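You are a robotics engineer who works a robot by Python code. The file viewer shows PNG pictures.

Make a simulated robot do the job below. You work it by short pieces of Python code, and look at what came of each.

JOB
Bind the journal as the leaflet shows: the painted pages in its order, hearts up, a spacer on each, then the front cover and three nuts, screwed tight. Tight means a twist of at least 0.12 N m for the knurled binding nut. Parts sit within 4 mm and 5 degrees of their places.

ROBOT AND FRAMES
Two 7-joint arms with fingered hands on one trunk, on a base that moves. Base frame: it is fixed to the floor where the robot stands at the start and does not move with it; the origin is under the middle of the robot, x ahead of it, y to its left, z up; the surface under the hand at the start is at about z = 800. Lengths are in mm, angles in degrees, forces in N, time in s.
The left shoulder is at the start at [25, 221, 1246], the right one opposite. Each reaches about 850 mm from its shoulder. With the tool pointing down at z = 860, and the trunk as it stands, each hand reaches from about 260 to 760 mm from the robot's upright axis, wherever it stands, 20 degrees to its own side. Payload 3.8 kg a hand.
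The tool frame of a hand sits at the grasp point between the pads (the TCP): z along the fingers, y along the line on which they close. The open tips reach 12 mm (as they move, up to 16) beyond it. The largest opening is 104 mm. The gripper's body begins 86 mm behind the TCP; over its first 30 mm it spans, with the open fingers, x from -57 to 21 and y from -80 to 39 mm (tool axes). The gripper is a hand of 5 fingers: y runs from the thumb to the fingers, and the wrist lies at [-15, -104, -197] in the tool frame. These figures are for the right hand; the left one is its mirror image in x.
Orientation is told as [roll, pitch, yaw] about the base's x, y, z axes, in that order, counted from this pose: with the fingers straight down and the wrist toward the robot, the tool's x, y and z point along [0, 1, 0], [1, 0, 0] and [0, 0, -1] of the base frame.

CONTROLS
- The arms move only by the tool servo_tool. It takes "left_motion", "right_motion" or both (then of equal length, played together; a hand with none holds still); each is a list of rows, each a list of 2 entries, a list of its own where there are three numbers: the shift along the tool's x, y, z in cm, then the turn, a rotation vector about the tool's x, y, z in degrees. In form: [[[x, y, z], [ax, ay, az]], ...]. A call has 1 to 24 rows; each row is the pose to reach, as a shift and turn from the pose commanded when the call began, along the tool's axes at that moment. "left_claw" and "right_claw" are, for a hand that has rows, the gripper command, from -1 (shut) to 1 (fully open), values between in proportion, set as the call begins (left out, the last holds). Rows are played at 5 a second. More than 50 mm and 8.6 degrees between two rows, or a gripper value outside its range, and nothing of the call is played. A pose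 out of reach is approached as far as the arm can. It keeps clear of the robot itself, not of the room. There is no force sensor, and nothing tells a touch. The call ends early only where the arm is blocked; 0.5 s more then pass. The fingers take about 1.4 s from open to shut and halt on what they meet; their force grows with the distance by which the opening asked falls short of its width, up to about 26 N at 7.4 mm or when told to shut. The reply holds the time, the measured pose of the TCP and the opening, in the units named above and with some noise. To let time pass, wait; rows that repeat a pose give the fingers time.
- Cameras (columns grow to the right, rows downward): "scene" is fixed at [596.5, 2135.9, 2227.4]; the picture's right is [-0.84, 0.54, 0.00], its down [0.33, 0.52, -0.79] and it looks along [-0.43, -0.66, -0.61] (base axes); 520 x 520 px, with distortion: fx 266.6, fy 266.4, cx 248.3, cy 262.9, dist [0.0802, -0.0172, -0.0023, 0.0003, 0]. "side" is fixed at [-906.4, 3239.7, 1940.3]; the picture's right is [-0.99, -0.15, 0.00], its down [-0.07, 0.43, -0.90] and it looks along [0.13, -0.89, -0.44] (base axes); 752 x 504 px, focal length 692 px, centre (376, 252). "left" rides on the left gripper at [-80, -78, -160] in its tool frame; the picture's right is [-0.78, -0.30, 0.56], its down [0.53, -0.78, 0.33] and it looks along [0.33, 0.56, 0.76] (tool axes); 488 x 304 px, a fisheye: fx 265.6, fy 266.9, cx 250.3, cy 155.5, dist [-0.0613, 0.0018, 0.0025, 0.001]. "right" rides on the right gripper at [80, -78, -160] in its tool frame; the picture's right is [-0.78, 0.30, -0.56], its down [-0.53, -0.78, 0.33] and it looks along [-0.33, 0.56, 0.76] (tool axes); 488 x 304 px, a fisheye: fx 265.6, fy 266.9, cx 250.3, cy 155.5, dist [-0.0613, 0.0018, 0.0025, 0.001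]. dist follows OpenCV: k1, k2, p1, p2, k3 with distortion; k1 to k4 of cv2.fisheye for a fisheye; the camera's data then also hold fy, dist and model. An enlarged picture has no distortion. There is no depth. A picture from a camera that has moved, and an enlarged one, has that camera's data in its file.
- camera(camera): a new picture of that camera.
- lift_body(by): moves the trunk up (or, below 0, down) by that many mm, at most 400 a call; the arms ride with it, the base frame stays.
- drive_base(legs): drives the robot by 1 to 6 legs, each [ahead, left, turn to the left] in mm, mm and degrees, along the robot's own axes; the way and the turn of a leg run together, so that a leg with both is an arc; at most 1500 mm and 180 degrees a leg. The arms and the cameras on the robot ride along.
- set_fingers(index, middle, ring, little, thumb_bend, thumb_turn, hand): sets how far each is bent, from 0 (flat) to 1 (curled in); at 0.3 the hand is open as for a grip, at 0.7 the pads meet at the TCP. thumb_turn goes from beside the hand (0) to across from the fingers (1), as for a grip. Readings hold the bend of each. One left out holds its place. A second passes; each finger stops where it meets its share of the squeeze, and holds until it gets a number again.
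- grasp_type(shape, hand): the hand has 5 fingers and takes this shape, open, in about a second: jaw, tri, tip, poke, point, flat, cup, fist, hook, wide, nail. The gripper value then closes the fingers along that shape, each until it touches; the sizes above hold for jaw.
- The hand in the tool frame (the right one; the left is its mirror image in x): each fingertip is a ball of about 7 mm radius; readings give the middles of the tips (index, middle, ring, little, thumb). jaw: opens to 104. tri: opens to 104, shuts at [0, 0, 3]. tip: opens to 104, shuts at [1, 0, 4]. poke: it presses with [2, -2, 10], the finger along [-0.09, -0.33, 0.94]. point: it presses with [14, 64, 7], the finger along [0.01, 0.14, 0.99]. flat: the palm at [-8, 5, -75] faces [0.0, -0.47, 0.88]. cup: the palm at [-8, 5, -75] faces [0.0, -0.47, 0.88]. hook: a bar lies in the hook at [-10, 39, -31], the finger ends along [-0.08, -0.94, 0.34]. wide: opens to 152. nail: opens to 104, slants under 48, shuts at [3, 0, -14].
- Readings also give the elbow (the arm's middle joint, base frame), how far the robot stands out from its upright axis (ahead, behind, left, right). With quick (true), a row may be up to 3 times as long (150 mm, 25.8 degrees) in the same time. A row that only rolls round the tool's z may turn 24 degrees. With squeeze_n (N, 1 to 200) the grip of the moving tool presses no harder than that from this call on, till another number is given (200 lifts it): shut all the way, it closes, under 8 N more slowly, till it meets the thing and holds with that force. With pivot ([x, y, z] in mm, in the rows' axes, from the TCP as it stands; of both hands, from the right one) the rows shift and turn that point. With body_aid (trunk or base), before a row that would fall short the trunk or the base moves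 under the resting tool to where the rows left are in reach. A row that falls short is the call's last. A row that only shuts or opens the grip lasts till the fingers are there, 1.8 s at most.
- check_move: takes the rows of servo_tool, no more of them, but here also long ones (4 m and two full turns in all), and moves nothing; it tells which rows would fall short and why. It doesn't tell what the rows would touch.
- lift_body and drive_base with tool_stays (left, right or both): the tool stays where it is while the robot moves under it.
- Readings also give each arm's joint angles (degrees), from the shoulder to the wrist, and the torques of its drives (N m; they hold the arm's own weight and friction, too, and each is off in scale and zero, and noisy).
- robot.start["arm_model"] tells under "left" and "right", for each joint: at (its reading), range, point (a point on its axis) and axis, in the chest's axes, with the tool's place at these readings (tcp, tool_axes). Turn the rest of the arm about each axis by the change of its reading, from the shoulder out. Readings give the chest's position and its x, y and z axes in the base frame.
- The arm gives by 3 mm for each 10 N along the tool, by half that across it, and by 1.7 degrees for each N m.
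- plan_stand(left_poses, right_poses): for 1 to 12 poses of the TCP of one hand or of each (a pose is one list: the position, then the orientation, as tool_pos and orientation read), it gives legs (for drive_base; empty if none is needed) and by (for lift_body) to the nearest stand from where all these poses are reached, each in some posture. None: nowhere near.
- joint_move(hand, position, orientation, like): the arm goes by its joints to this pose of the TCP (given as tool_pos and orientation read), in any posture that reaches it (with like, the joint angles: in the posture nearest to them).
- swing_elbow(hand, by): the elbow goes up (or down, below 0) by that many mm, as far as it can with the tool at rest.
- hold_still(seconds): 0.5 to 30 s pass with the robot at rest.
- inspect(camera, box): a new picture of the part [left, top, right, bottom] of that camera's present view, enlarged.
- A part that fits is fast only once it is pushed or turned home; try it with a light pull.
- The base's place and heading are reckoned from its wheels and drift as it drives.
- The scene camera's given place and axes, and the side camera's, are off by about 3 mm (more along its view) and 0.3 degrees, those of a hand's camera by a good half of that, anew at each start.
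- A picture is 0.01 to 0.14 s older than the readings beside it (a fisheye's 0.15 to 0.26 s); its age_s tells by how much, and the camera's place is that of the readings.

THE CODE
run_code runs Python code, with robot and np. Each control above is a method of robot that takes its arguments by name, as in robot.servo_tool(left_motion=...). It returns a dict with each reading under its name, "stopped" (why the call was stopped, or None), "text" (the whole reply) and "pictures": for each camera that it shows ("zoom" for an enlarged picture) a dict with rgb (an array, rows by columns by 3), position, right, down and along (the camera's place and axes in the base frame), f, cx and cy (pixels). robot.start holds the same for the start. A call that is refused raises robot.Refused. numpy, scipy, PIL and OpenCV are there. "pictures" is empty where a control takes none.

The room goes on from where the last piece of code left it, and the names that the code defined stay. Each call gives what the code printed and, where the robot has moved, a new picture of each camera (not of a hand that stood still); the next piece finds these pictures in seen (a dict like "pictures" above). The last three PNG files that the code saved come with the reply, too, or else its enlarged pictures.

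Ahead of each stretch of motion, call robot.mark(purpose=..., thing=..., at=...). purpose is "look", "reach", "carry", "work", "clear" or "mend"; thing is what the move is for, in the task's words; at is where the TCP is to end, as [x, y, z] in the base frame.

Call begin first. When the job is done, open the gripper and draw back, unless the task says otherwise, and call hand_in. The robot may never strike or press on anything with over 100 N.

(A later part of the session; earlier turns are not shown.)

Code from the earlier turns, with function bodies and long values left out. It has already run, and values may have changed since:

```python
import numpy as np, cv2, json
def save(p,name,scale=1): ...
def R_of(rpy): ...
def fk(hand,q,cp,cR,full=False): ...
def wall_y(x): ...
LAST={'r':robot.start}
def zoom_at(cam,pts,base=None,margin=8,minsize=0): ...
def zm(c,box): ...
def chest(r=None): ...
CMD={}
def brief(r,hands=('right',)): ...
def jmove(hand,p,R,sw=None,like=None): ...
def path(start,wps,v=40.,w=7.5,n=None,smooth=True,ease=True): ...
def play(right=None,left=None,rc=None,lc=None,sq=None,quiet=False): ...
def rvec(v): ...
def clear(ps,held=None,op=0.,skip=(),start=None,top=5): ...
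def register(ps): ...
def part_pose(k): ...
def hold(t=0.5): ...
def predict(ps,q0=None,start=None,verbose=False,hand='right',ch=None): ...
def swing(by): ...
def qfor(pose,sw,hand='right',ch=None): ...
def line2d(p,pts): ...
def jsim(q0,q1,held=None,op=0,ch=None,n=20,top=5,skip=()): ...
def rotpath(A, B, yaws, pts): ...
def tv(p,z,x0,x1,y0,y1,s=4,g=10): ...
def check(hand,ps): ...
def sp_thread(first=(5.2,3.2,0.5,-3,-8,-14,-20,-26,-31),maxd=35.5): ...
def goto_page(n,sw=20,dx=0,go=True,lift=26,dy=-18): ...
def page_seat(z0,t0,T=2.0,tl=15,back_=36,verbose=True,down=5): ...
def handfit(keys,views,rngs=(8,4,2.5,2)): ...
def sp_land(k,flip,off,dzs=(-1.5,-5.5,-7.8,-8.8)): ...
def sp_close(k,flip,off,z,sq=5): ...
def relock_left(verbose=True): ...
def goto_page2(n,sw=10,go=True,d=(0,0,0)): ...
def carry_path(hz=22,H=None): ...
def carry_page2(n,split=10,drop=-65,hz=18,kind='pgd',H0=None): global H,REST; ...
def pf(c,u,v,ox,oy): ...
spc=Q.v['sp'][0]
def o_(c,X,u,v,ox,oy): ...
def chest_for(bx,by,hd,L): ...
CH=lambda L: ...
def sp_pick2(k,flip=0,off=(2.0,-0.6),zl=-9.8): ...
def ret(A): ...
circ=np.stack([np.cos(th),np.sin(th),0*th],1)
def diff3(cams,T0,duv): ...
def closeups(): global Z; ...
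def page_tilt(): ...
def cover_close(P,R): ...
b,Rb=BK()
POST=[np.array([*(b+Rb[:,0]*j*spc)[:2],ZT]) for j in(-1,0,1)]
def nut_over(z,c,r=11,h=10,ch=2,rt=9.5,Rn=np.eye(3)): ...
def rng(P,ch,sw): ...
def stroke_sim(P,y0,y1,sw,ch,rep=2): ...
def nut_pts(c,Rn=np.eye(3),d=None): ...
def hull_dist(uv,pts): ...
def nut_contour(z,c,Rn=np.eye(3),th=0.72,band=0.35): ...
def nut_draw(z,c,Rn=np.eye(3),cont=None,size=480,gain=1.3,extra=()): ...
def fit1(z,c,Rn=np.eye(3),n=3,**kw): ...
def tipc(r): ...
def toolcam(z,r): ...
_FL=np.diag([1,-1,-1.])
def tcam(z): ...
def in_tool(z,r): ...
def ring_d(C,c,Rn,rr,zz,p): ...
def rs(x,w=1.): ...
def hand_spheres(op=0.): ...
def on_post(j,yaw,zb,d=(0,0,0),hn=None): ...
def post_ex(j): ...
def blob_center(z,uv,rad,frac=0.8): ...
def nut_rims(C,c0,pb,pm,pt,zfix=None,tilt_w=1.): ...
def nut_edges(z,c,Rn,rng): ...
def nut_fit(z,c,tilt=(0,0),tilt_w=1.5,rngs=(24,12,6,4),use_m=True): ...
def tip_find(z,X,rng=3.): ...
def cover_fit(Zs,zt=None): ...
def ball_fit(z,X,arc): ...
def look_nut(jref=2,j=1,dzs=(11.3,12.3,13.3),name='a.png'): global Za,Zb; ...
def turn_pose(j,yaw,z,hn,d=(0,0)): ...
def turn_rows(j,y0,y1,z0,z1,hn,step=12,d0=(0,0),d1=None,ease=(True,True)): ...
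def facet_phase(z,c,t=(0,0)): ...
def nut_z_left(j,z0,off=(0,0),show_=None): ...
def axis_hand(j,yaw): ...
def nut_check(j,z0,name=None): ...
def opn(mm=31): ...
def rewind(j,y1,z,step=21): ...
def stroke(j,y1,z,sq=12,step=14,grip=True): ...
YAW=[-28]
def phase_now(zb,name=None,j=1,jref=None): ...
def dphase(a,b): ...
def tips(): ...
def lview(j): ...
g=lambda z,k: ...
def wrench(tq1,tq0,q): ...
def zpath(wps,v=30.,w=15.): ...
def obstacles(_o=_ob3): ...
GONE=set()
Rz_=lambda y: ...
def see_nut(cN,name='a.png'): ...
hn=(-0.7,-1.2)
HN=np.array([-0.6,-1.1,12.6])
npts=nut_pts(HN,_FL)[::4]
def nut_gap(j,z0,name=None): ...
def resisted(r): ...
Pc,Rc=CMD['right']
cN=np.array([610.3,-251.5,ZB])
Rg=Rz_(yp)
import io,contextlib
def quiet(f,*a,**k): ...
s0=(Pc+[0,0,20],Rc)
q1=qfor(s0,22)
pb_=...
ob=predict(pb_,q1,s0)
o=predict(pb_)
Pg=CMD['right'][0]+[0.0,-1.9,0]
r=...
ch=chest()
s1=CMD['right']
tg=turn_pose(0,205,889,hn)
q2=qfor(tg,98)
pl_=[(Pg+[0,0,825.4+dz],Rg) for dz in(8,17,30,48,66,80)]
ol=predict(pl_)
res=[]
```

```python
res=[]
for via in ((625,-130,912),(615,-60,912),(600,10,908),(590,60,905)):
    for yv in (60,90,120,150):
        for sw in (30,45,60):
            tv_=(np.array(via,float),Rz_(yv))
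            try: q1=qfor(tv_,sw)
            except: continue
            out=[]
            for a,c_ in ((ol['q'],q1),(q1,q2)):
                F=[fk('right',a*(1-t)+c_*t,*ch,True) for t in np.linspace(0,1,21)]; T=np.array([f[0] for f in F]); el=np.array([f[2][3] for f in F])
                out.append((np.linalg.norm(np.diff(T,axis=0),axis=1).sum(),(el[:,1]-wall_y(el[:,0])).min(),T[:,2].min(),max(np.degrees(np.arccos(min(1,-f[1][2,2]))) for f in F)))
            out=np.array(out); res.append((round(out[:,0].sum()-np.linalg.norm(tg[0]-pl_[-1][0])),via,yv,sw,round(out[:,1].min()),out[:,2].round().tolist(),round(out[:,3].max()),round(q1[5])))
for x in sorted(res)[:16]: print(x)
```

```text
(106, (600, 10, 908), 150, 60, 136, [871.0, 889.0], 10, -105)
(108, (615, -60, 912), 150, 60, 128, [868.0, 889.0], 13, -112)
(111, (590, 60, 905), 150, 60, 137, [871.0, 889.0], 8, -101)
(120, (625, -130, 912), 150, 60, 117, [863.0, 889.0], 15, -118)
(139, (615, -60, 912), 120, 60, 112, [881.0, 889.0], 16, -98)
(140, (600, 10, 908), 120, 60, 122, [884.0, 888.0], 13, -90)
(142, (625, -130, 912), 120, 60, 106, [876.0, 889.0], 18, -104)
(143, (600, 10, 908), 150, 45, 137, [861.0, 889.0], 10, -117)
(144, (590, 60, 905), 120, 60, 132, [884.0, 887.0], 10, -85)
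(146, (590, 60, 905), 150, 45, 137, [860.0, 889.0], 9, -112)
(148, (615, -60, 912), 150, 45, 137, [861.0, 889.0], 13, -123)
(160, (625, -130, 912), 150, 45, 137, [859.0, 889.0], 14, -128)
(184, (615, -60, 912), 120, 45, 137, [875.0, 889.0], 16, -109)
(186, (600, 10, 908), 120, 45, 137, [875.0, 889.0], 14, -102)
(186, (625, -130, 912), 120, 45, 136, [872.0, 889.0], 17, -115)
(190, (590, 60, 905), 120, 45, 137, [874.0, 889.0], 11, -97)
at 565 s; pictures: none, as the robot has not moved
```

```python
GONE.add('N3')
pl_=[(Pg+[0,0,825.4+dz],Rg) for dz in(8,17,32,52,72,86)]; ol=predict(pl_)
tv_=(np.array([596,35,914.]),Rz_(128)); q1=qfor(tv_,62); tg=turn_pose(0,205,889.5,(-1.2,-1.2)); q2=qfor(tg,100)
m1=jsim(ol['q'],q1,npts,op=15); m2=jsim(q1,q2,npts,op=15)
robot.mark(purpose='carry',thing='binding nut',at=[*map(float,tg[0]-[0,0,13])])
if m1>12 and m2>7:
    r=play(right=pl_); print(tips(),tipc(r))
    if 15<tipc(r)[1]<17.5:
        r=jmove('right',*tv_,like=q1); print(tips(),tipc(r)); m2=jsim(r['right_joint angles'],q2,npts,op=15)
        if m2>6:
            r=jmove('right',*tg,like=q2); r=hold(); print(tips(),tipc(r)); YAW[0]=205
            Za=zm('right',[210,183,265,238]); register([Za]); Pm=np.array(r['right_tool_pos']); Rm=R_of(r['right_orientation'])
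            save(nut_draw(Za,Pm+Rm@HN,Rm@_FL,size=900,extra=post_ex(0)),'a.png',1)
```

```text
predict: margin 13 (joint 1, row 6) wall 136 elbow z min 1070 max step 3 end [-53  24  58 127  57 -59  -1] [ 180 -267 1089]
  jsim wall 128 tcp [(611, -252, 912), (630, -148, 891), (632, -62, 889), (622, -3, 896), (608, 29, 905), (596, 35, 914)]
clear: part-stack 18@9.2, hand-stack 19@9.2, hand-wall 45@0.2, part-rails 56@3.5, hand-rails 57@3.2
  jsim wall 128 tcp [(596, 35, 914), (573, 101, 909), (550, 148, 906), (536, 169, 900), (542, 163, 892), (576, 130, 890)]
clear: part-post-1 9@19.0, hand-post-1 12@19.5, part-stack 16@18.2, part-spine 16@18.2, hand-stack 17@19.0
t=567.0 stopped=None
 right: pos [611.8, -252.8, 910.7] rpy [0.0, 0.0, 4.1] open 11.5 q [-49.8, 21.9, 58.2, 127.0, 55.8, -62.1, -3.5] el [180.5, -257.2, 1075.0] wall 146
   err [ 0.56 -0.27 -0.7 ] rot [0.  0.  0.1] tq [-2.59, 5.74, 4.76, 5.25, 0.31, 0.69, 0.0]
 chest [174.0, 130.5, 1247.3]
[[9.1, 10.3, 4.1], [-8.4, 13.2, 4.5], [0.1, -16.8, 3.2]] (array([-1.78, -1.13]), np.float64(15.783156465950533), np.float64(3.9333333333333336))
t=569.3 stopped=None
 right: pos [595.4, 34.8, 913.8] rpy [-0.1, 0.3, 128.3] open 11.5 q [2.0, 56.8, -4.7, 113.5, 93.4, -91.0, -77.7] el [433.3, -262.7, 1080.6] wall 126
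   err [-0.6 -0.2 -0.2] rot [-0.17 -0.26  0.3 ] tq [8.11, 7.4, 4.53, 4.51, 0.85, 0.04, 0.02]
 chest [173.2, 129.2, 1245.8]
[[9.1, 10.3, 4.1], [-8.4, 13.2, 4.5], [-0.4, -15.9, 3.0]] (array([-1.7 , -0.61]), np.float64(15.347851126931157), np.float64(3.8666666666666667))
  jsim wall 127 tcp [(594, 34, 914), (572, 99, 908), (549, 146, 905), (534, 167, 899), (540, 161, 890), (574, 129, 888)]
clear: part-post-1 7@19.2, hand-post-1 10@19.5, part-stack 14@19.0, part-spine 14@19.0, hand-stack 15@19.0
t=572.6 stopped=None
 right: pos [576.4, 129.9, 889.5] rpy [-0.1, -0.1, -155.1] open 10.5 q [86.4, 41.7, -107.2, 95.8, 112.7, -91.6, -128.9] el [589.6, -109.2, 1209.1] wall 271
   err [0.26 0.22 0.  ] rot [ 0.05  0.13 -0.1 ] tq [14.17, -0.56, 5.67, 1.85, 0.68, -0.69, -0.04]
 chest [176.0, 129.8, 1245.8]
[[9.5, 10.5, 3.8], [-9.0, 12.8, 3.9], [1.0, -15.6, 2.8]] (array([-1.25, -0.43]), np.float64(15.333847828377179), np.float64(3.5))
at 573 s; pictures: scene, right, side, a.png
```

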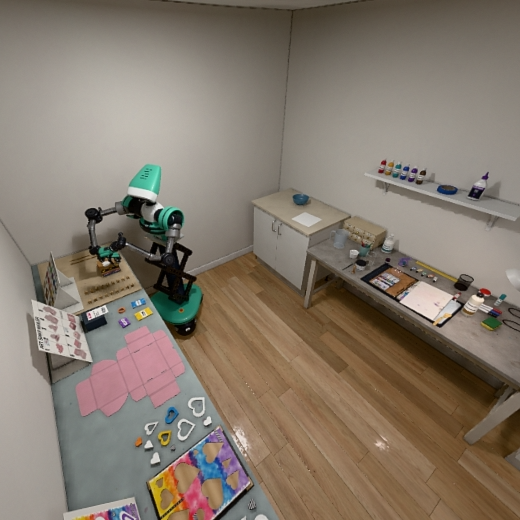

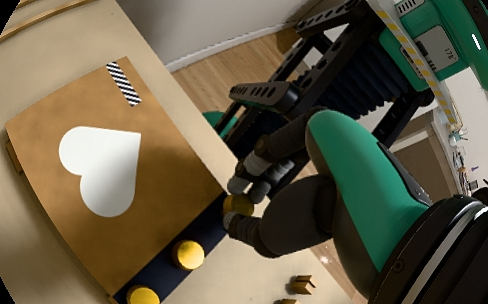

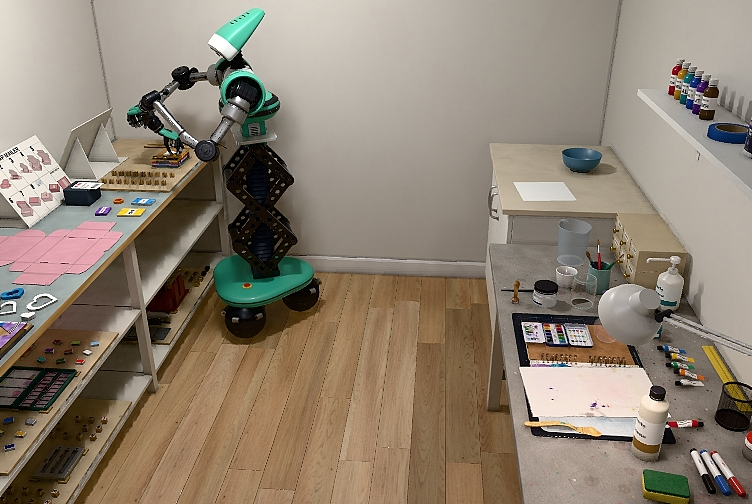

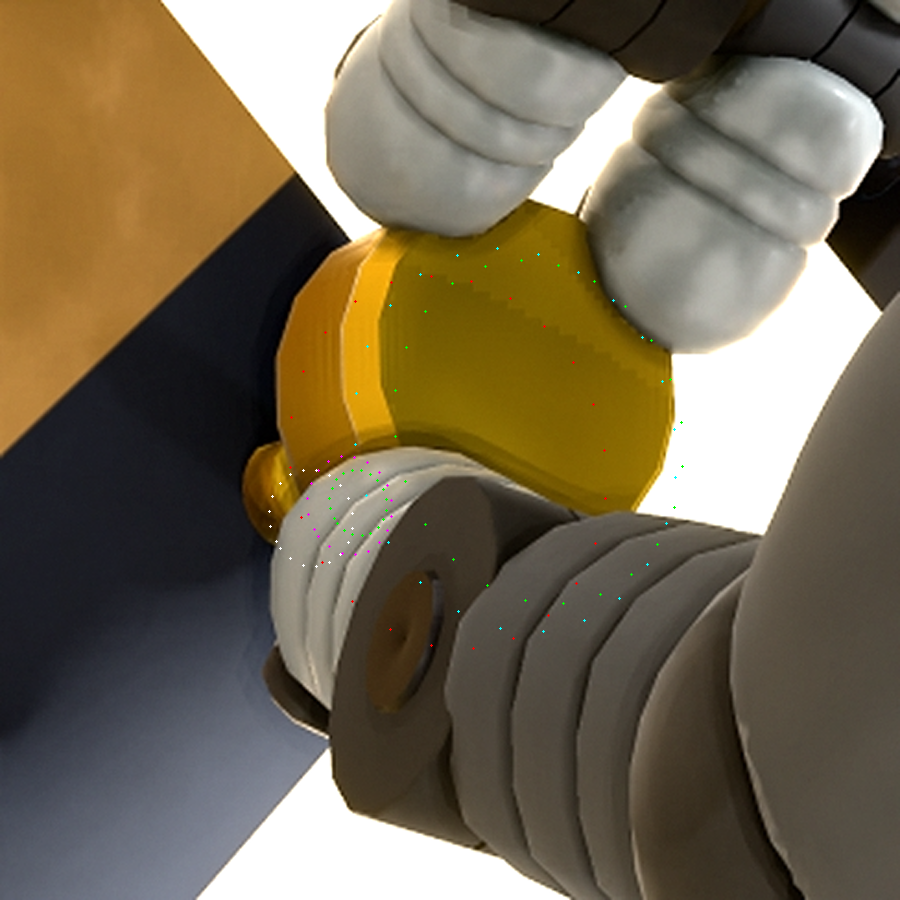

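```python
def near_offset(dzs=(11,12,13),name='a.png'):
    global Za
    r=LAST['r']; Pm=np.array(r['right_tool_pos']); Rm=R_of(r['right_orientation']); base=robot.camera(camera='right')['pictures']['right']
    Za=zm('right',[210,183,265,238]); Zb=zoom_at('right',np.array([[*POST[1][:2],865.]]),base,24); Zc2=[zm('right',[0,45,170,215]),zm('right',[60,130,234,304])]; register([Za,Zb]+Zc2)
    Pcam=Za['position']-Rm@[80,-78,-160]; print('TCP by camera',Pcam,'reading',Pm)
    d=cover_fit(Zc2); Pcov,Rcov=part_pose('cov'); zc=(Pcov[2]+860+Pcam[2]-Pm[2])/2
    cm,tm,Em,nm=nut_fit(Zb,[*POST[1][:2],zc],rngs=(48,36,24,12,6,4)); Tm=cm-Rcov[:,0]*spc*.5-Rb[:,0]*spc*.5; print('middle nut',cm-[*POST[1][:2],860],tm,nm,len(Em),'near post',Tm)
    for dz in dzs:
        c,t,E,n=nut_fit(Za,[*(Pcam+Rm@[0.2,-0.6,dz])[:2],Pcam[2]-dz],rngs=(36,24,12,6,4)); print(dz,c,'over cover',round(c[2]-zc,1),t,n,len(E),'post-nut',Tm[:2]-c[:2],'tool',Rm.T@(c-Pcam))
    save(np.hstack([nut_draw(Za,c,rvec([*t,0]),size=800,extra=[(Tm+2.95*circ,(255,255,255)),(Tm+2.95*circ+[0,0,3],(255,0,255))]),nut_draw(Zb,cm,rvec([*tm,0]),size=800)]),name,1)
near_offset()
```

```text
TCP by camera [575.01 128.81 888.74] reading [576.2 130.1 889.4]
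cover [-1.49 -2.26 -0.93] [-0.06 -0.06 -0.68] [(75, 77), (62, 85)]
middle nut [-2.74 -1.05 -0.8 ] [0.94 1.07] 38 78 near post [575.41 130.62 859.18]
11 [576.14 127.94 877.74] over cover 18.5 [-0.94 -1.57] 45 66 post-nut [-0.73  2.68] tool [ 1.26 -0.68 11.  ]
12 [575.47 128.15 876.74] over cover 17.5 [-0.8  -1.33] 50 69 post-nut [-0.06  2.47] tool [ 0.79 -0.16 12.  ]
13 [574.76 128.38 875.74] over cover 16.5 [-0.58 -1.  ] 41 69 post-nut [0.65 2.24] tool [ 0.28  0.38 13.  ]
at 573 s; pictures: a.png
```

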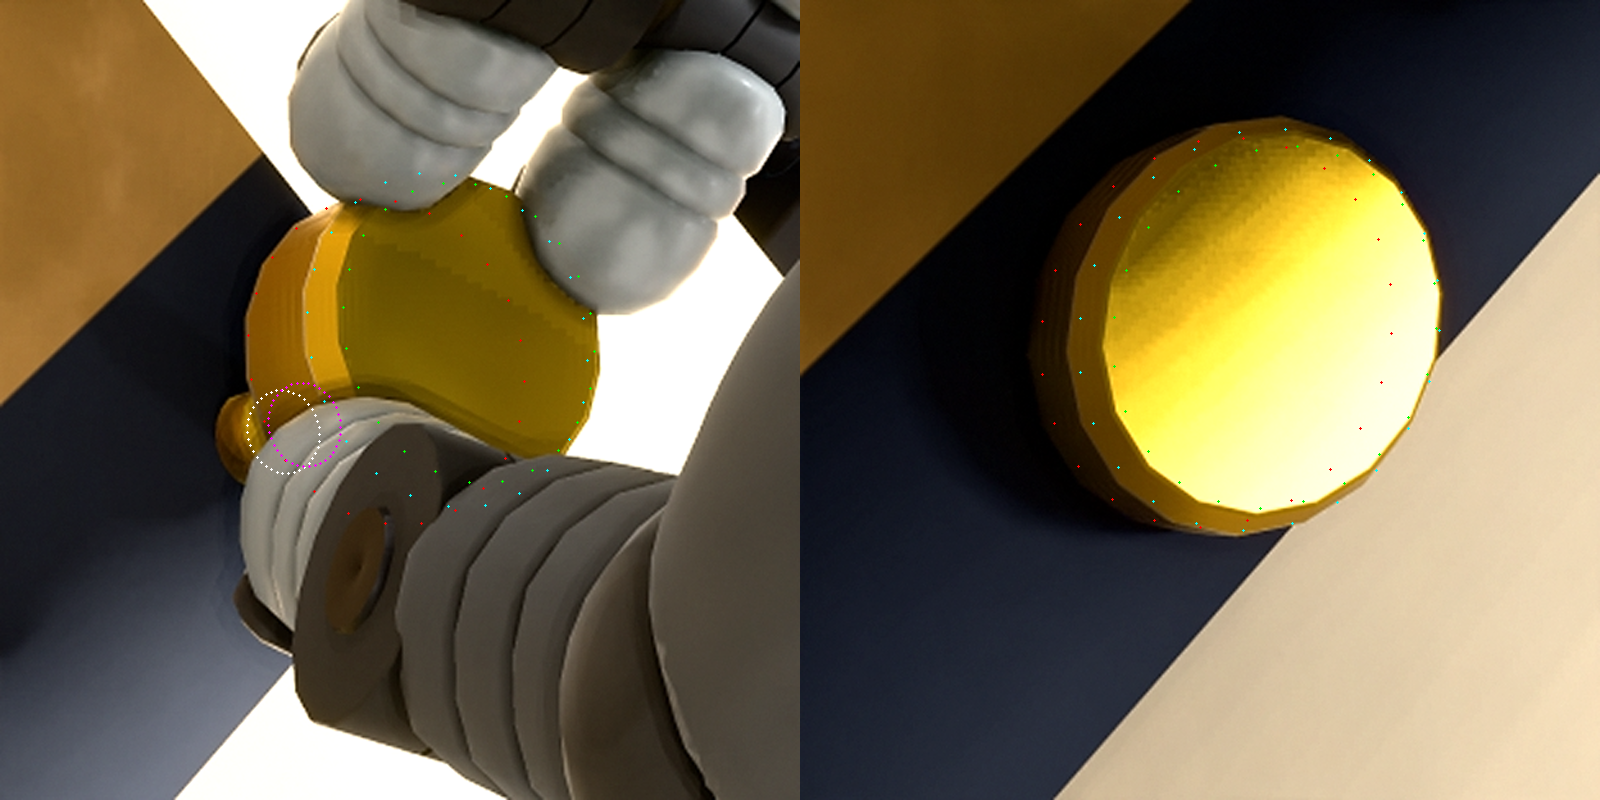

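```python
Pn=CMD['right'][0]+[0.8,1.7,0]; Pn[2]=0; Rc=CMD['right'][1]
r=play(right=[(Pn+[0,0,z],Rc) for z in(886,882.5,880,878.5,877.2,876.0)],quiet=True); r=hold(); brief(r); print(tips(),tipc(r))
near_offset()
```

```text
t=575.0 stopped=None
 right: pos [576.0, 132.6, 877.9] rpy [0.0, -0.2, -155.1] open 11.5 q [84.9, 40.7, -107.3, 94.0, 112.0, -91.0, -129.7] el [593.4, -104.3, 1198.7] wall 275
   err [-0.94  1.22  1.9 ] rot [-0.08  0.18 -0.1 ] tq [13.12, -0.12, 4.66, 1.5, 0.27, 0.15, -0.12]
 chest [173.4, 129.3, 1245.3]
[[9.3, 10.8, 4.2], [-9.0, 12.8, 3.9], [0.5, -16.0, 3.1]] (array([-1.2, -0.6]), np.float64(15.49856278582135), np.float64(3.733333333333333))
TCP by camera [576.46 131.39 876.87] reading [576.  132.6 877.9]
cover [-3.04 -0.32 -1.39] [-0.04 -0.05  0.08] [(75, 77), (65, 74)]
middle nut [-3.05  0.69 -1.21] [1.46 1.07] 46 79 near post [575.12 132.04 858.77]
11 [576.78 130.86 865.87] over cover 7.1 [-0.51 -0.85] 65 80 post-nut [-1.66  1.17] tool [ 0.61 -0.1  11.  ]
12 [576.1  131.13 864.87] over cover 6.1 [-0.2  -0.47] 60 78 post-nut [-0.99  0.9 ] tool [ 0.08  0.39 12.  ]
13 [575.45 131.24 863.87] over cover 5.1 [-0.35 -0.32] 49 79 post-nut [-0.34  0.79] tool [-0.29  0.93 13.  ]
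at 575 s; pictures: scene, right, side, a.png
```

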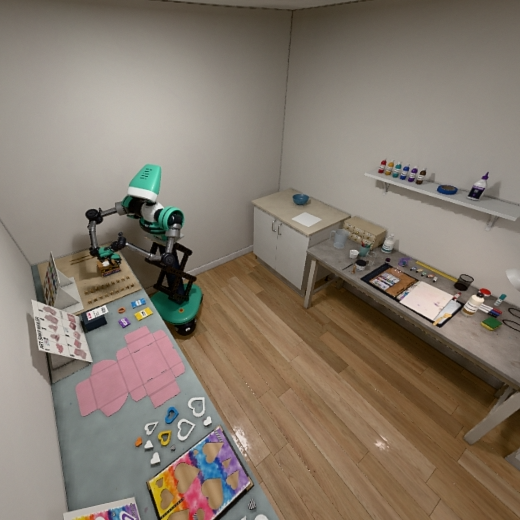

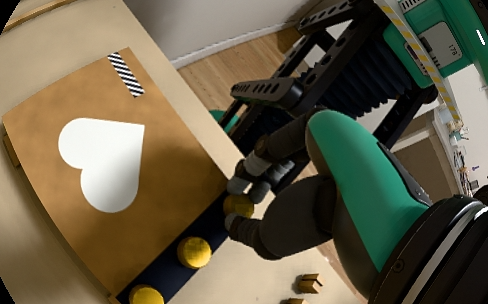

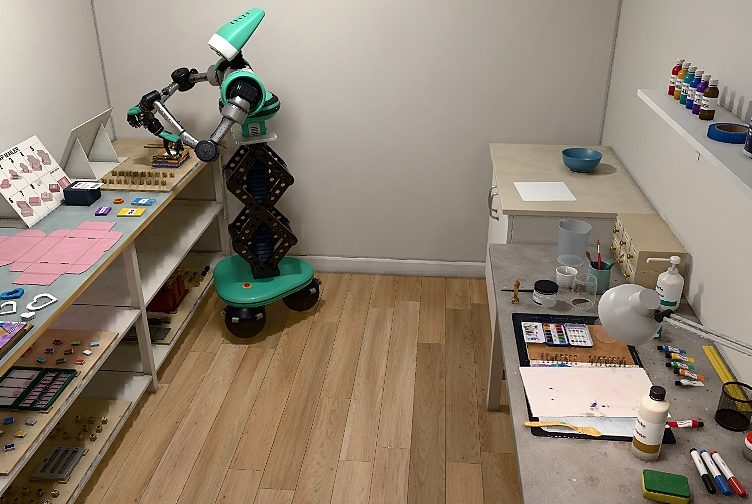

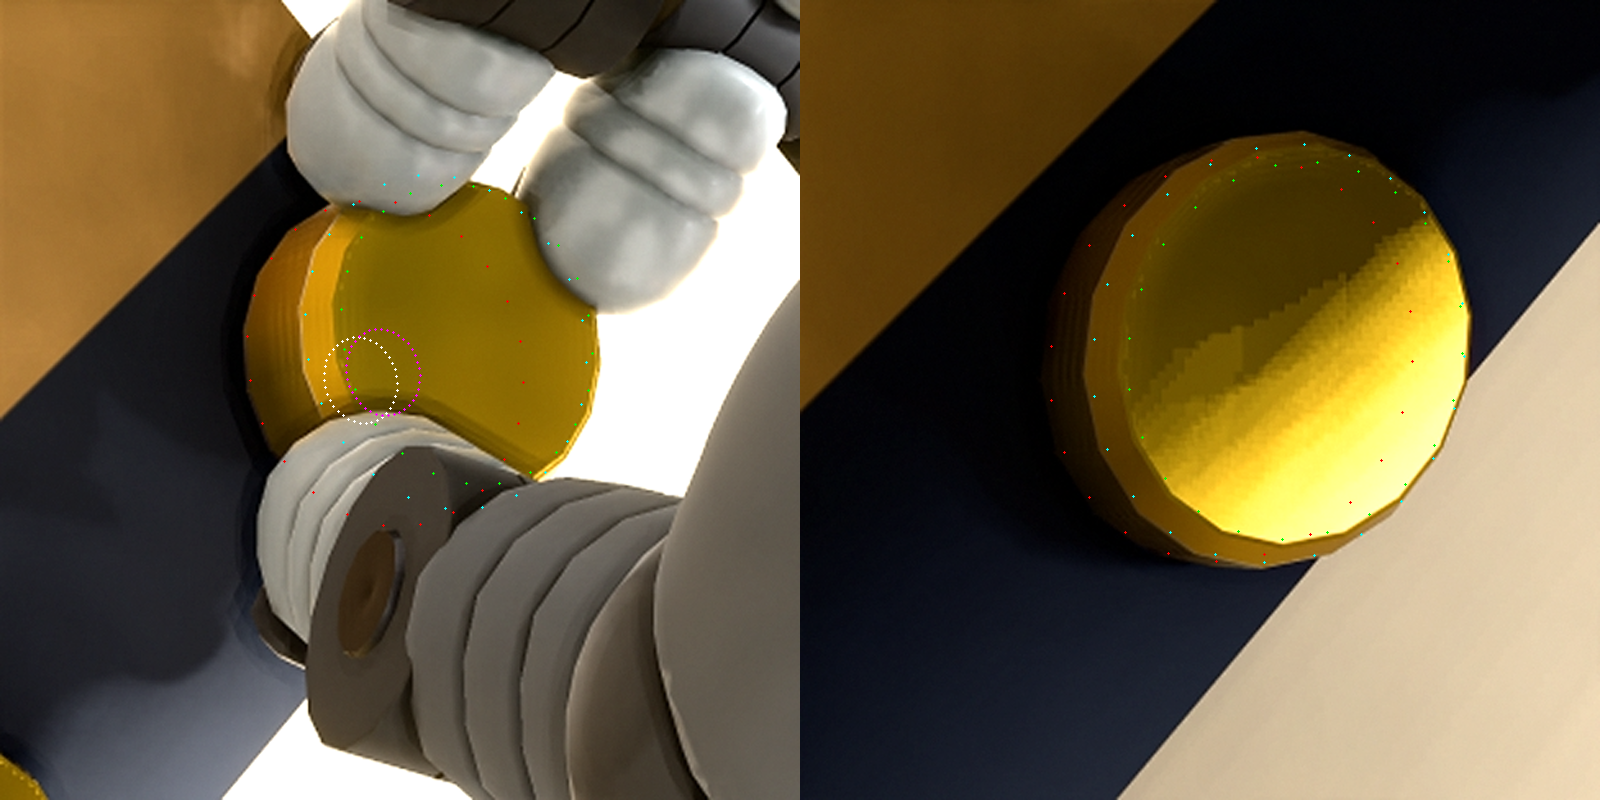

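```python
robot.mark(purpose='work',thing='binding nut',at=[*map(float,POST[0][:2]),872.])
hn=(-1.0,-0.9)
ps=turn_rows(0,205,-25,876.0,875.8,hn,step=13,d0=(0.2,1.2),d1=(0.3,0.5)); print(ps[0][0]-CMD['right'][0]); o=predict(ps); clear(ps,op=15,skip=('post-1',))
if o['m']>4 and o['w']>105:
    r=play(right=ps); YAW[0]=-25; r=hold(); print(tips(),tipc(r)); zb,ph=nut_gap(0,863.5,'a.png')
    save(zm('left',[385,170,435,220]),'b.png',1.5)
```

```text
[-0.55 -0.16 -0.01]
predict: margin 6 (joint 6, row 19) wall 119 elbow z min 1128 max step 29 end [  62   48  -93  128   30 -109  130] [ 555 -152 1128]
clear: hand-stack 4@19.0, hand-spine 4@19.0, hand-nut1 14@18.2, hand-post0 20@17.8, hand-lefthand 42@0.2
t=579.2 stopped=None
 right: pos [580.1, 135.4, 877.5] rpy [0.4, 0.0, -25.0] open 12.0 q [60.5, 47.7, -91.8, 128.2, 28.8, -108.5, 130.0] el [554.5, -150.2, 1128.9] wall 232
   err [0.9 1.5 1.7] rot [ 0.36 -0.17 -0.  ] tq [9.04, 0.82, 3.85, 3.33, -0.23, -0.18, 0.07]
 chest [173.4, 130.0, 1246.3]
[[9.2, 9.1, 3.8], [-9.3, 12.2, 3.7], [-1.1, -16.8, 2.9]] (array([-2.07, -1.42]), np.float64(15.415192078117705), np.float64(3.466666666666667))
   nut bottom z 862.66 side 0.16 tilt [0.47 0.5 ] fit 59/80 ref 70/114 phase 19.0
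at 580 s; pictures: scene, right, side, a.png, b.png
```

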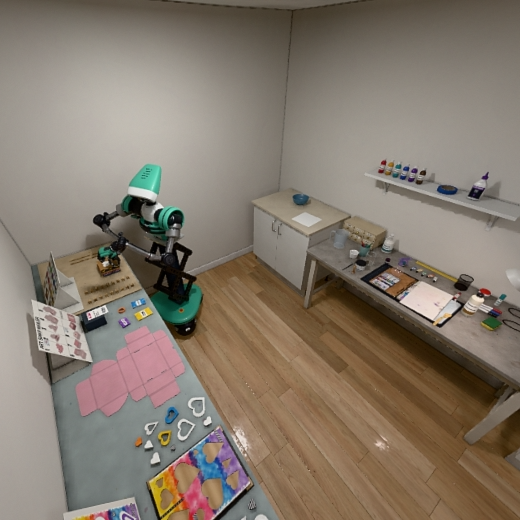

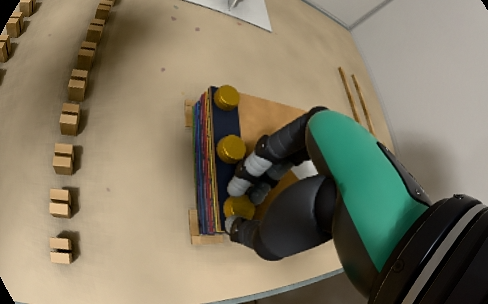

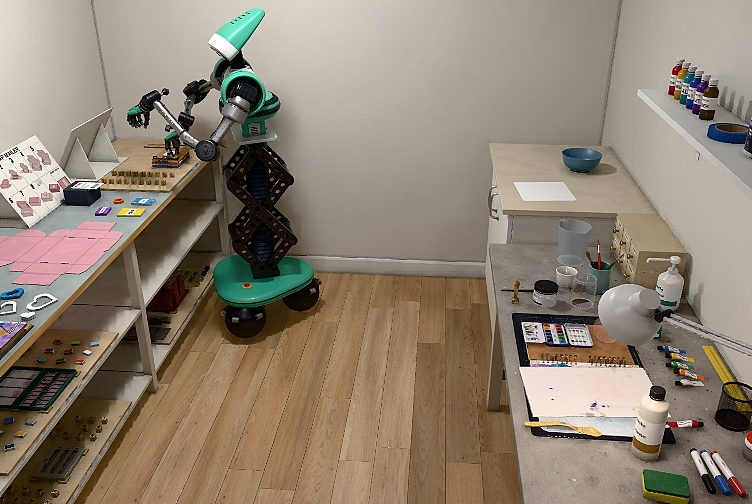

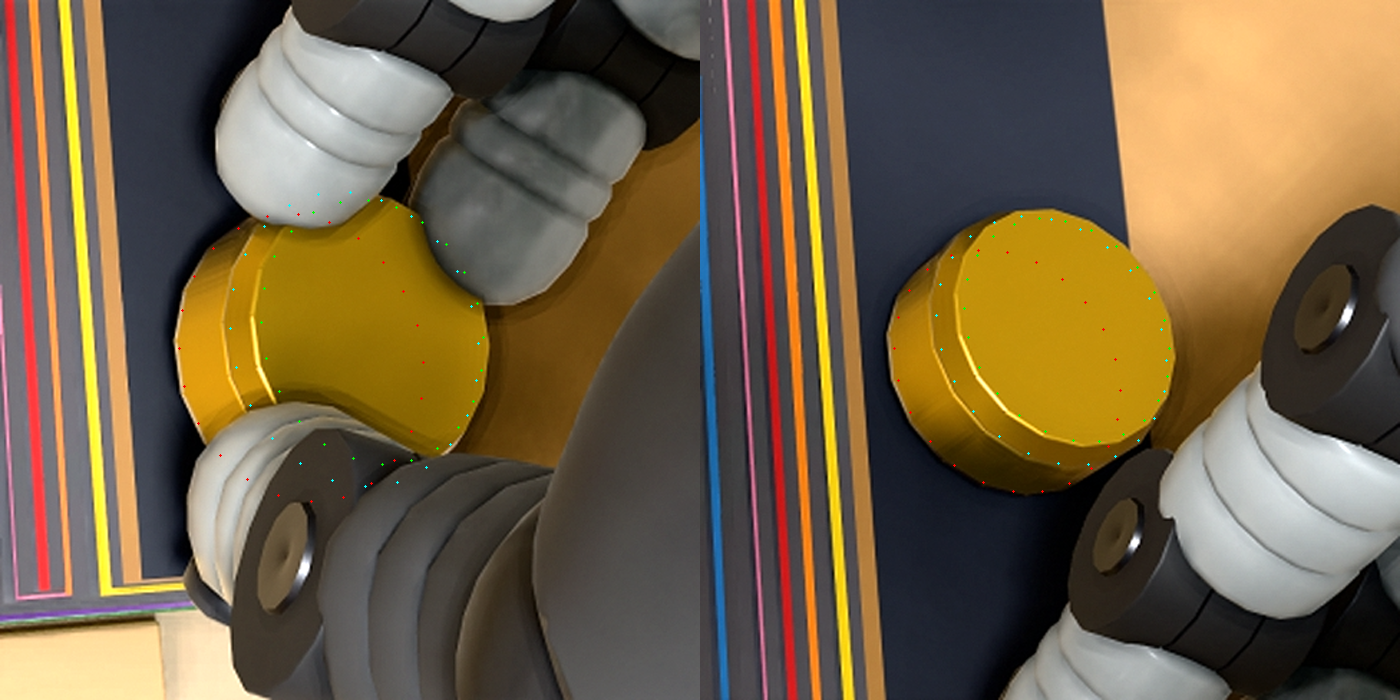

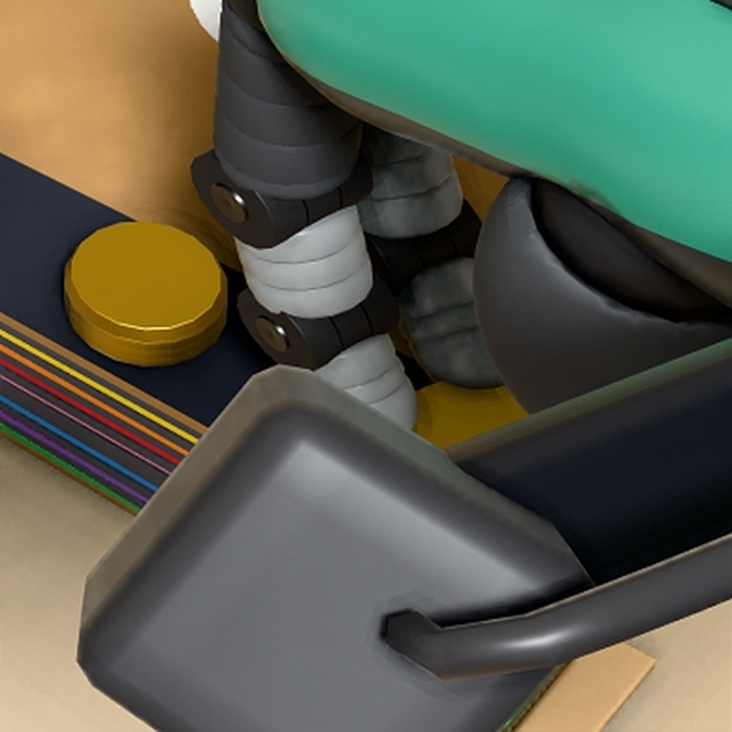

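```python
_ah=axis_hand
def axis_hand(j,yaw,_f=_ah): return _f(j,yaw)+(np.array([0.4,1.2]) if j==0 else 0)
ps=turn_rows(0,-25,232,874,874,hn,step=21); clear(ps,op=30,skip=('post-1',),start=turn_pose(0,-25,874,hn)); o=predict(ps+turn_rows(0,232,-26,874,874,hn,step=14))
opn(30); zb,ph=nut_gap(0,863.0)
if o['m']>3 and o['w']>105:
  for z in (874.2,873.6,873.0,872.4):
    rewind(0,232,z+.2); r=stroke(0,-26,z-.3,sq=14); res=resisted(r); opn(30); zb,ph=nut_gap(0,zb-.7,'a.png')
    if res: print('resisted'); break
    if quiet(predict,turn_rows(0,-26,232,z,z,hn,step=21)+turn_rows(0,232,-26,z,z,hn,step=14))['m']<2: print('joint margin'); break
```

```text
clear: hand-stack 2@0.2, hand-spine 2@0.2, hand-nut1 7@0.2, hand-lefthand 12@14.0, hand-post0 15@0.2
predict: margin 7 (joint 6, row 34) wall 122 elbow z min 1133 max step 42 end [  63   47  -95  127   31 -108  132] [ 559 -146 1133]
   nut bottom z 863.08 side 0.31 tilt [0.7  0.33] fit 97/120 ref 74/115 phase 18.5
grip [-2.01  0.56] 16.0 3.1 err [ 1.65  0.85 -0.1 ] tq7 -0.04
end  [-3.19 -0.38] 15.6 3.5 err [-1.11  0.32 -0.1 ] rot [ 0.63 -0.31  0.2 ] tq [11.11, 0.69, 5.29, 3.46, -1.11, -0.23, 0.17] q [  63.   47.  -94.  128.   30. -108.  132.] t 590.6
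   nut bottom z 862.54 side 0.31 tilt [0.85 0.52] fit 104/119 ref 80/118 phase 5.5
grip [-1.32  0.06] 16.2 3.5 err [ 1.45  1.55 -0.4 ] tq7 -0.06
end  [-1.93 -0.43] 14.8 2.9 err [-1.41 -0.98  1.2 ] rot [ 0.72 -0.13  0.2 ] tq [11.25, 0.65, 5.31, 3.22, -1.09, -0.16, 0.12] q [  63.   47.  -94.  128.   30. -108.  132.] t 601.2
   nut bottom z 861.93 side 0.29 tilt [1.05 0.56] fit 102/120 ref 80/120 phase 14.0
grip [-3.11 -2.2 ] 18.1 3.9 err [0.85 0.25 0.8 ] tq7 -0.05
end  [-1.78 -1.49] 15.6 2.4 err [-0.91  0.62  1.5 ] rot [ 0.4  -0.09  0.1 ] tq [11.29, 0.43, 4.95, 3.75, -0.94, -0.2, 0.13] q [  62.   47.  -94.  127.   30. -108.  132.] t 611.8
   nut bottom z 861.11 side 0.27 tilt [1.08 0.82] fit 109/121 ref 76/117 phase 3.5
grip [-4.67 -2.72] 19.3 4.1 err [0.45 0.15 0.7 ] tq7 -0.06
Traceback (most recent call last):
  File "code252", line 7, in <module>
    rewind(0,232,z+.2); r=stroke(0,-26,z-.3,sq=14); res=resisted(r); opn(30); zb,ph=nut_gap(0,zb-.7,'a.png')
                          ~~~~~~^^^^^^^^^^^^^^^^^^
  File "code218", line 19, in stroke
    assert 14.5<R_<19
           ^^^^^^^^^^
AssertionError
at 618 s; pictures: scene, right, side, a.png
```

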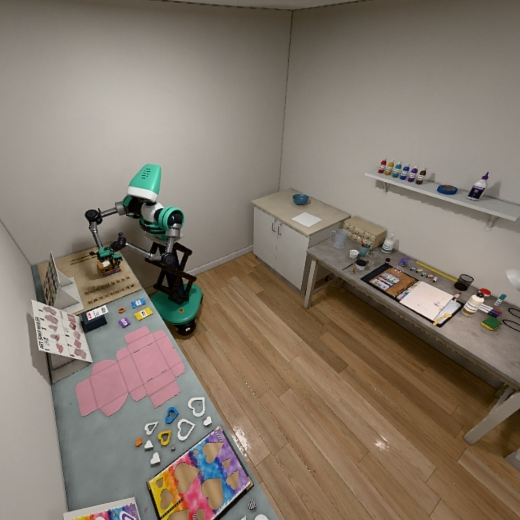

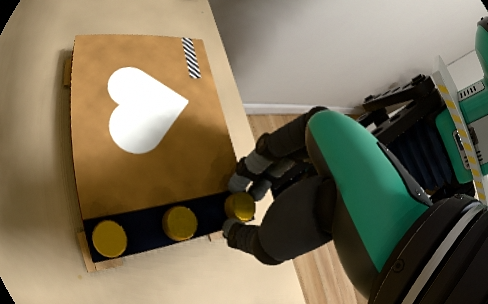

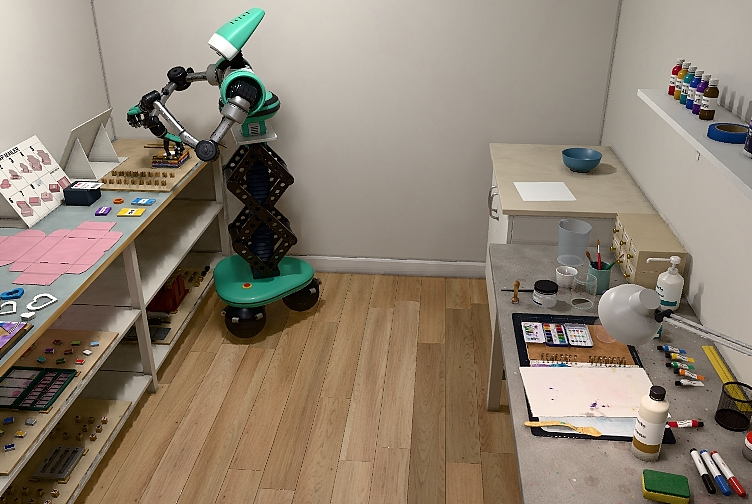

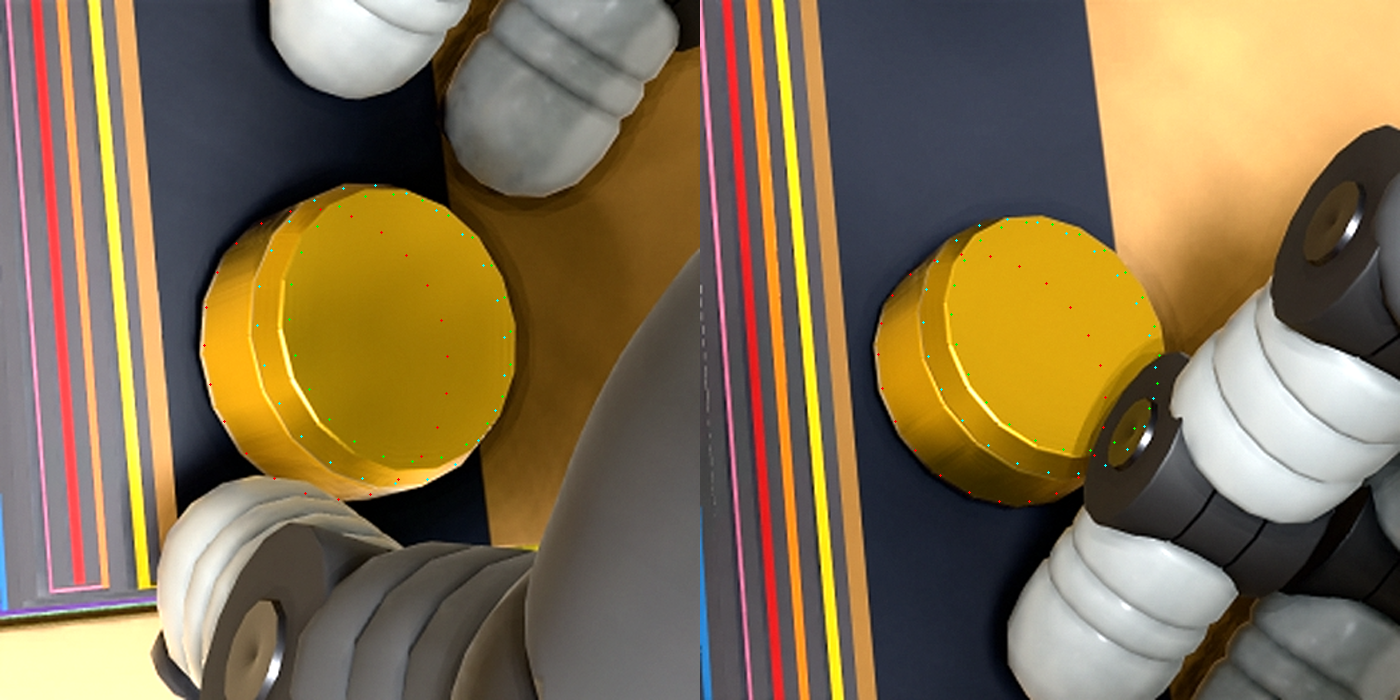

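```python
r=hold(); print(tips(),tipc(r))
if 14.5<tipc(r)[1]<17.5:
    r=stroke(0,-26,872.1,grip=False); res=resisted(r); opn(30); zb,ph=nut_gap(0,860.4,'a.png'); print(res)
```

```text
[[9.3, 11.2, 3.1], [-8.5, 13.5, 3.6], [-0.2, -18.1, 2.0]] (array([-1.39, -1.52]), np.float64(16.619629016859857), np.float64(2.9))
end  [-3.1  -1.65] 15.7 2.8 err [-0.61 -0.98  1.4 ] rot [ 0.31 -0.04  0.2 ] tq [10.06, 0.21, 4.42, 3.46, -0.64, 0.11, 0.05] q [  61.   47.  -93.  127.   29. -108.  131.] t 623.2
   nut bottom z 860.22 side 0.68 tilt [0.25 0.48] fit 87/125 ref 54/115 phase 11.0
False
at 625 s; pictures: scene, right, side, a.png
```

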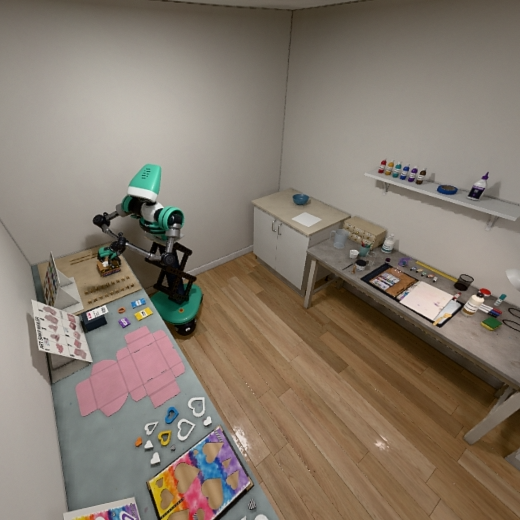

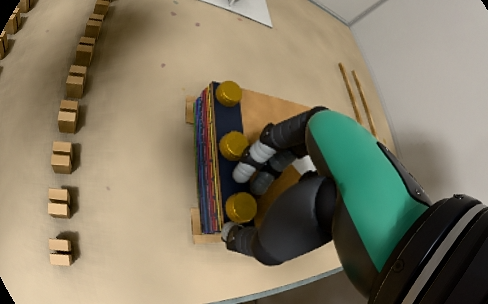

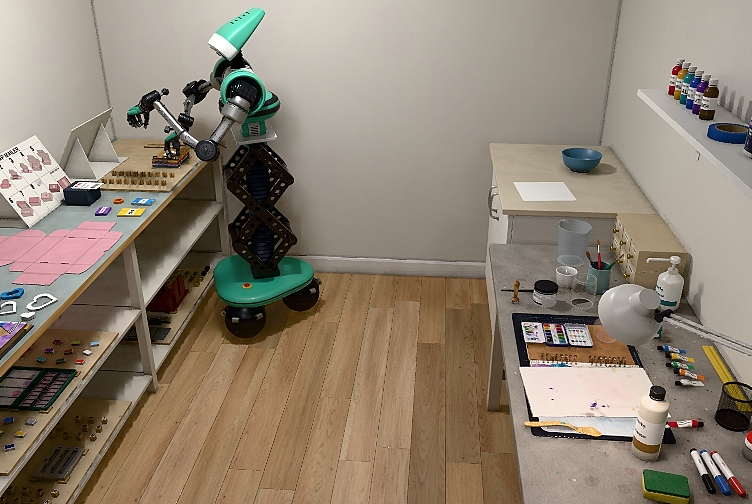

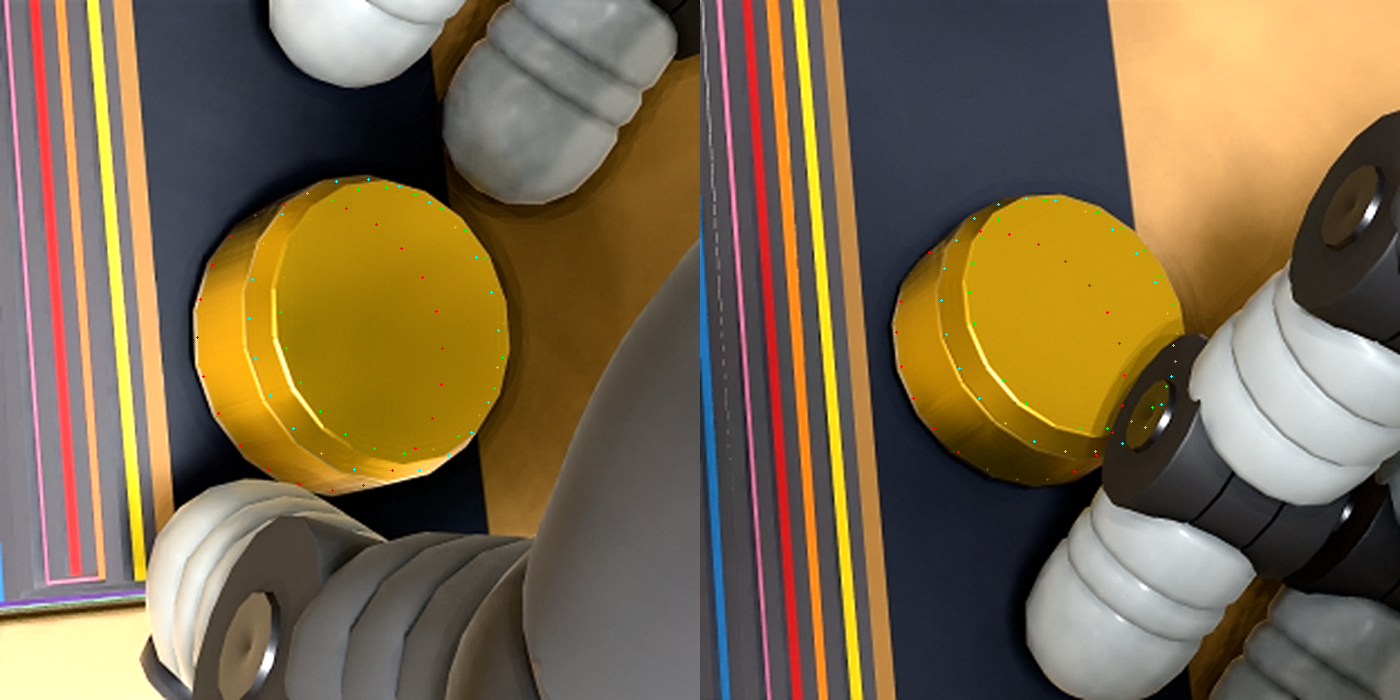

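```python
rewind(0,232,872.2); r=play(right=[CMD['right']],rc=-1,sq=19,quiet=True)
if tipc(r)[1]>17.3: r=hold()
print(tips(),tipc(r))
r=stroke(0,120,871.2,grip=False); print(tips())
while not resisted(r) and YAW[0]>-10:
    r=stroke(0,YAW[0]-20,870.8,grip=False,step=10); print(YAW,tips())
tq_load=r['right_joint torques']; RA=zm('right',[215,182,268,235]); save(RA,'a.png',1.4)
```

```text
[[9.6, 11.2, 3.7], [-9.3, 14.6, 2.7], [0.2, -15.3, 2.1]] (array([-2.09,  0.43]), np.float64(15.896865444807116), np.float64(2.8333333333333335))
end  [-1.92 -1.35] 15.4 2.7 err [ 0.57 -0.46  1.2 ] rot [ 0.04  0.14 -0.2 ] tq [12.1, -0.29, 6.37, 3.62, 0.74, 1.19, -0.09] q [  86.   67. -112.  113.  113.  -43.  -67.] t 632.2
[[9.6, 8.9, 2.8], [-8.7, 12.5, 3.7], [-0.5, -16.7, 1.7]]
end  [-1.9  -1.54] 15.6 3.0 err [-0.89 -0.78  0.8 ] rot [ 0.15  0.33 -0.2 ] tq [9.83, -1.12, 5.1, 3.98, 0.54, 1.34, -0.07] q [  89.   71. -118.  120.   96.  -31.  -38.] t 633.2
[100] [[8.7, 9.9, 2.8], [-8.7, 12.5, 3.7], [-0.8, -17.1, 2.6]]
end  [-2.54 -0.86] 14.7 2.7 err [-1.73 -0.54  1.4 ] rot [0.56 0.31 0.  ] tq [8.64, -0.36, 6.04, 4.54, 0.1, 1.51, 0.06] q [  87.   75. -118.  127.   62.  -27.    7.] t 634.2
[80] [[8.2, 9.2, 3.0], [-8.7, 12.5, 3.7], [-1.0, -15.5, 1.5]]
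end  [-2.54 -0.86] 14.7 2.7 err [-1.93  0.42  1.1 ] rot [ 0.32  0.16 -0.4 ] tq [8.15, -0.33, 5.51, 4.43, -0.32, 1.04, 0.08] q [  77.   75. -110.  133.   32.  -38.   48.] t 635.3
[60] [[8.2, 9.2, 3.0], [-8.7, 12.5, 3.7], [-1.0, -15.5, 1.5]]
end  [-2.35 -0.81] 14.7 2.9 err [-1.77 -0.16  2.8 ] rot [0.43 0.1  0.  ] tq [8.02, 1.29, 4.5, 4.01, -0.55, 0.45, 0.09] q [  72.   71. -108.  136.   19.  -54.   75.] t 636.3
[40] [[8.1, 9.6, 3.6], [-8.7, 12.5, 3.7], [-1.0, -15.5, 1.5]]
end  [-6.29 -0.84] 14.9 2.8 err [-2.91  2.62  0.8 ] rot [0.53 0.3  0.4 ] tq [8.97, 3.26, 3.9, 2.65, -0.54, -0.58, -0.09] q [  70.   64. -106.  137.   17.  -73.   95.] t 637.3
[20] [[6.9, 6.2, 3.1], [-8.1, 14.0, 2.9], [0.6, -14.1, 2.4]]
at 637 s; pictures: scene, right, side, a.png
```

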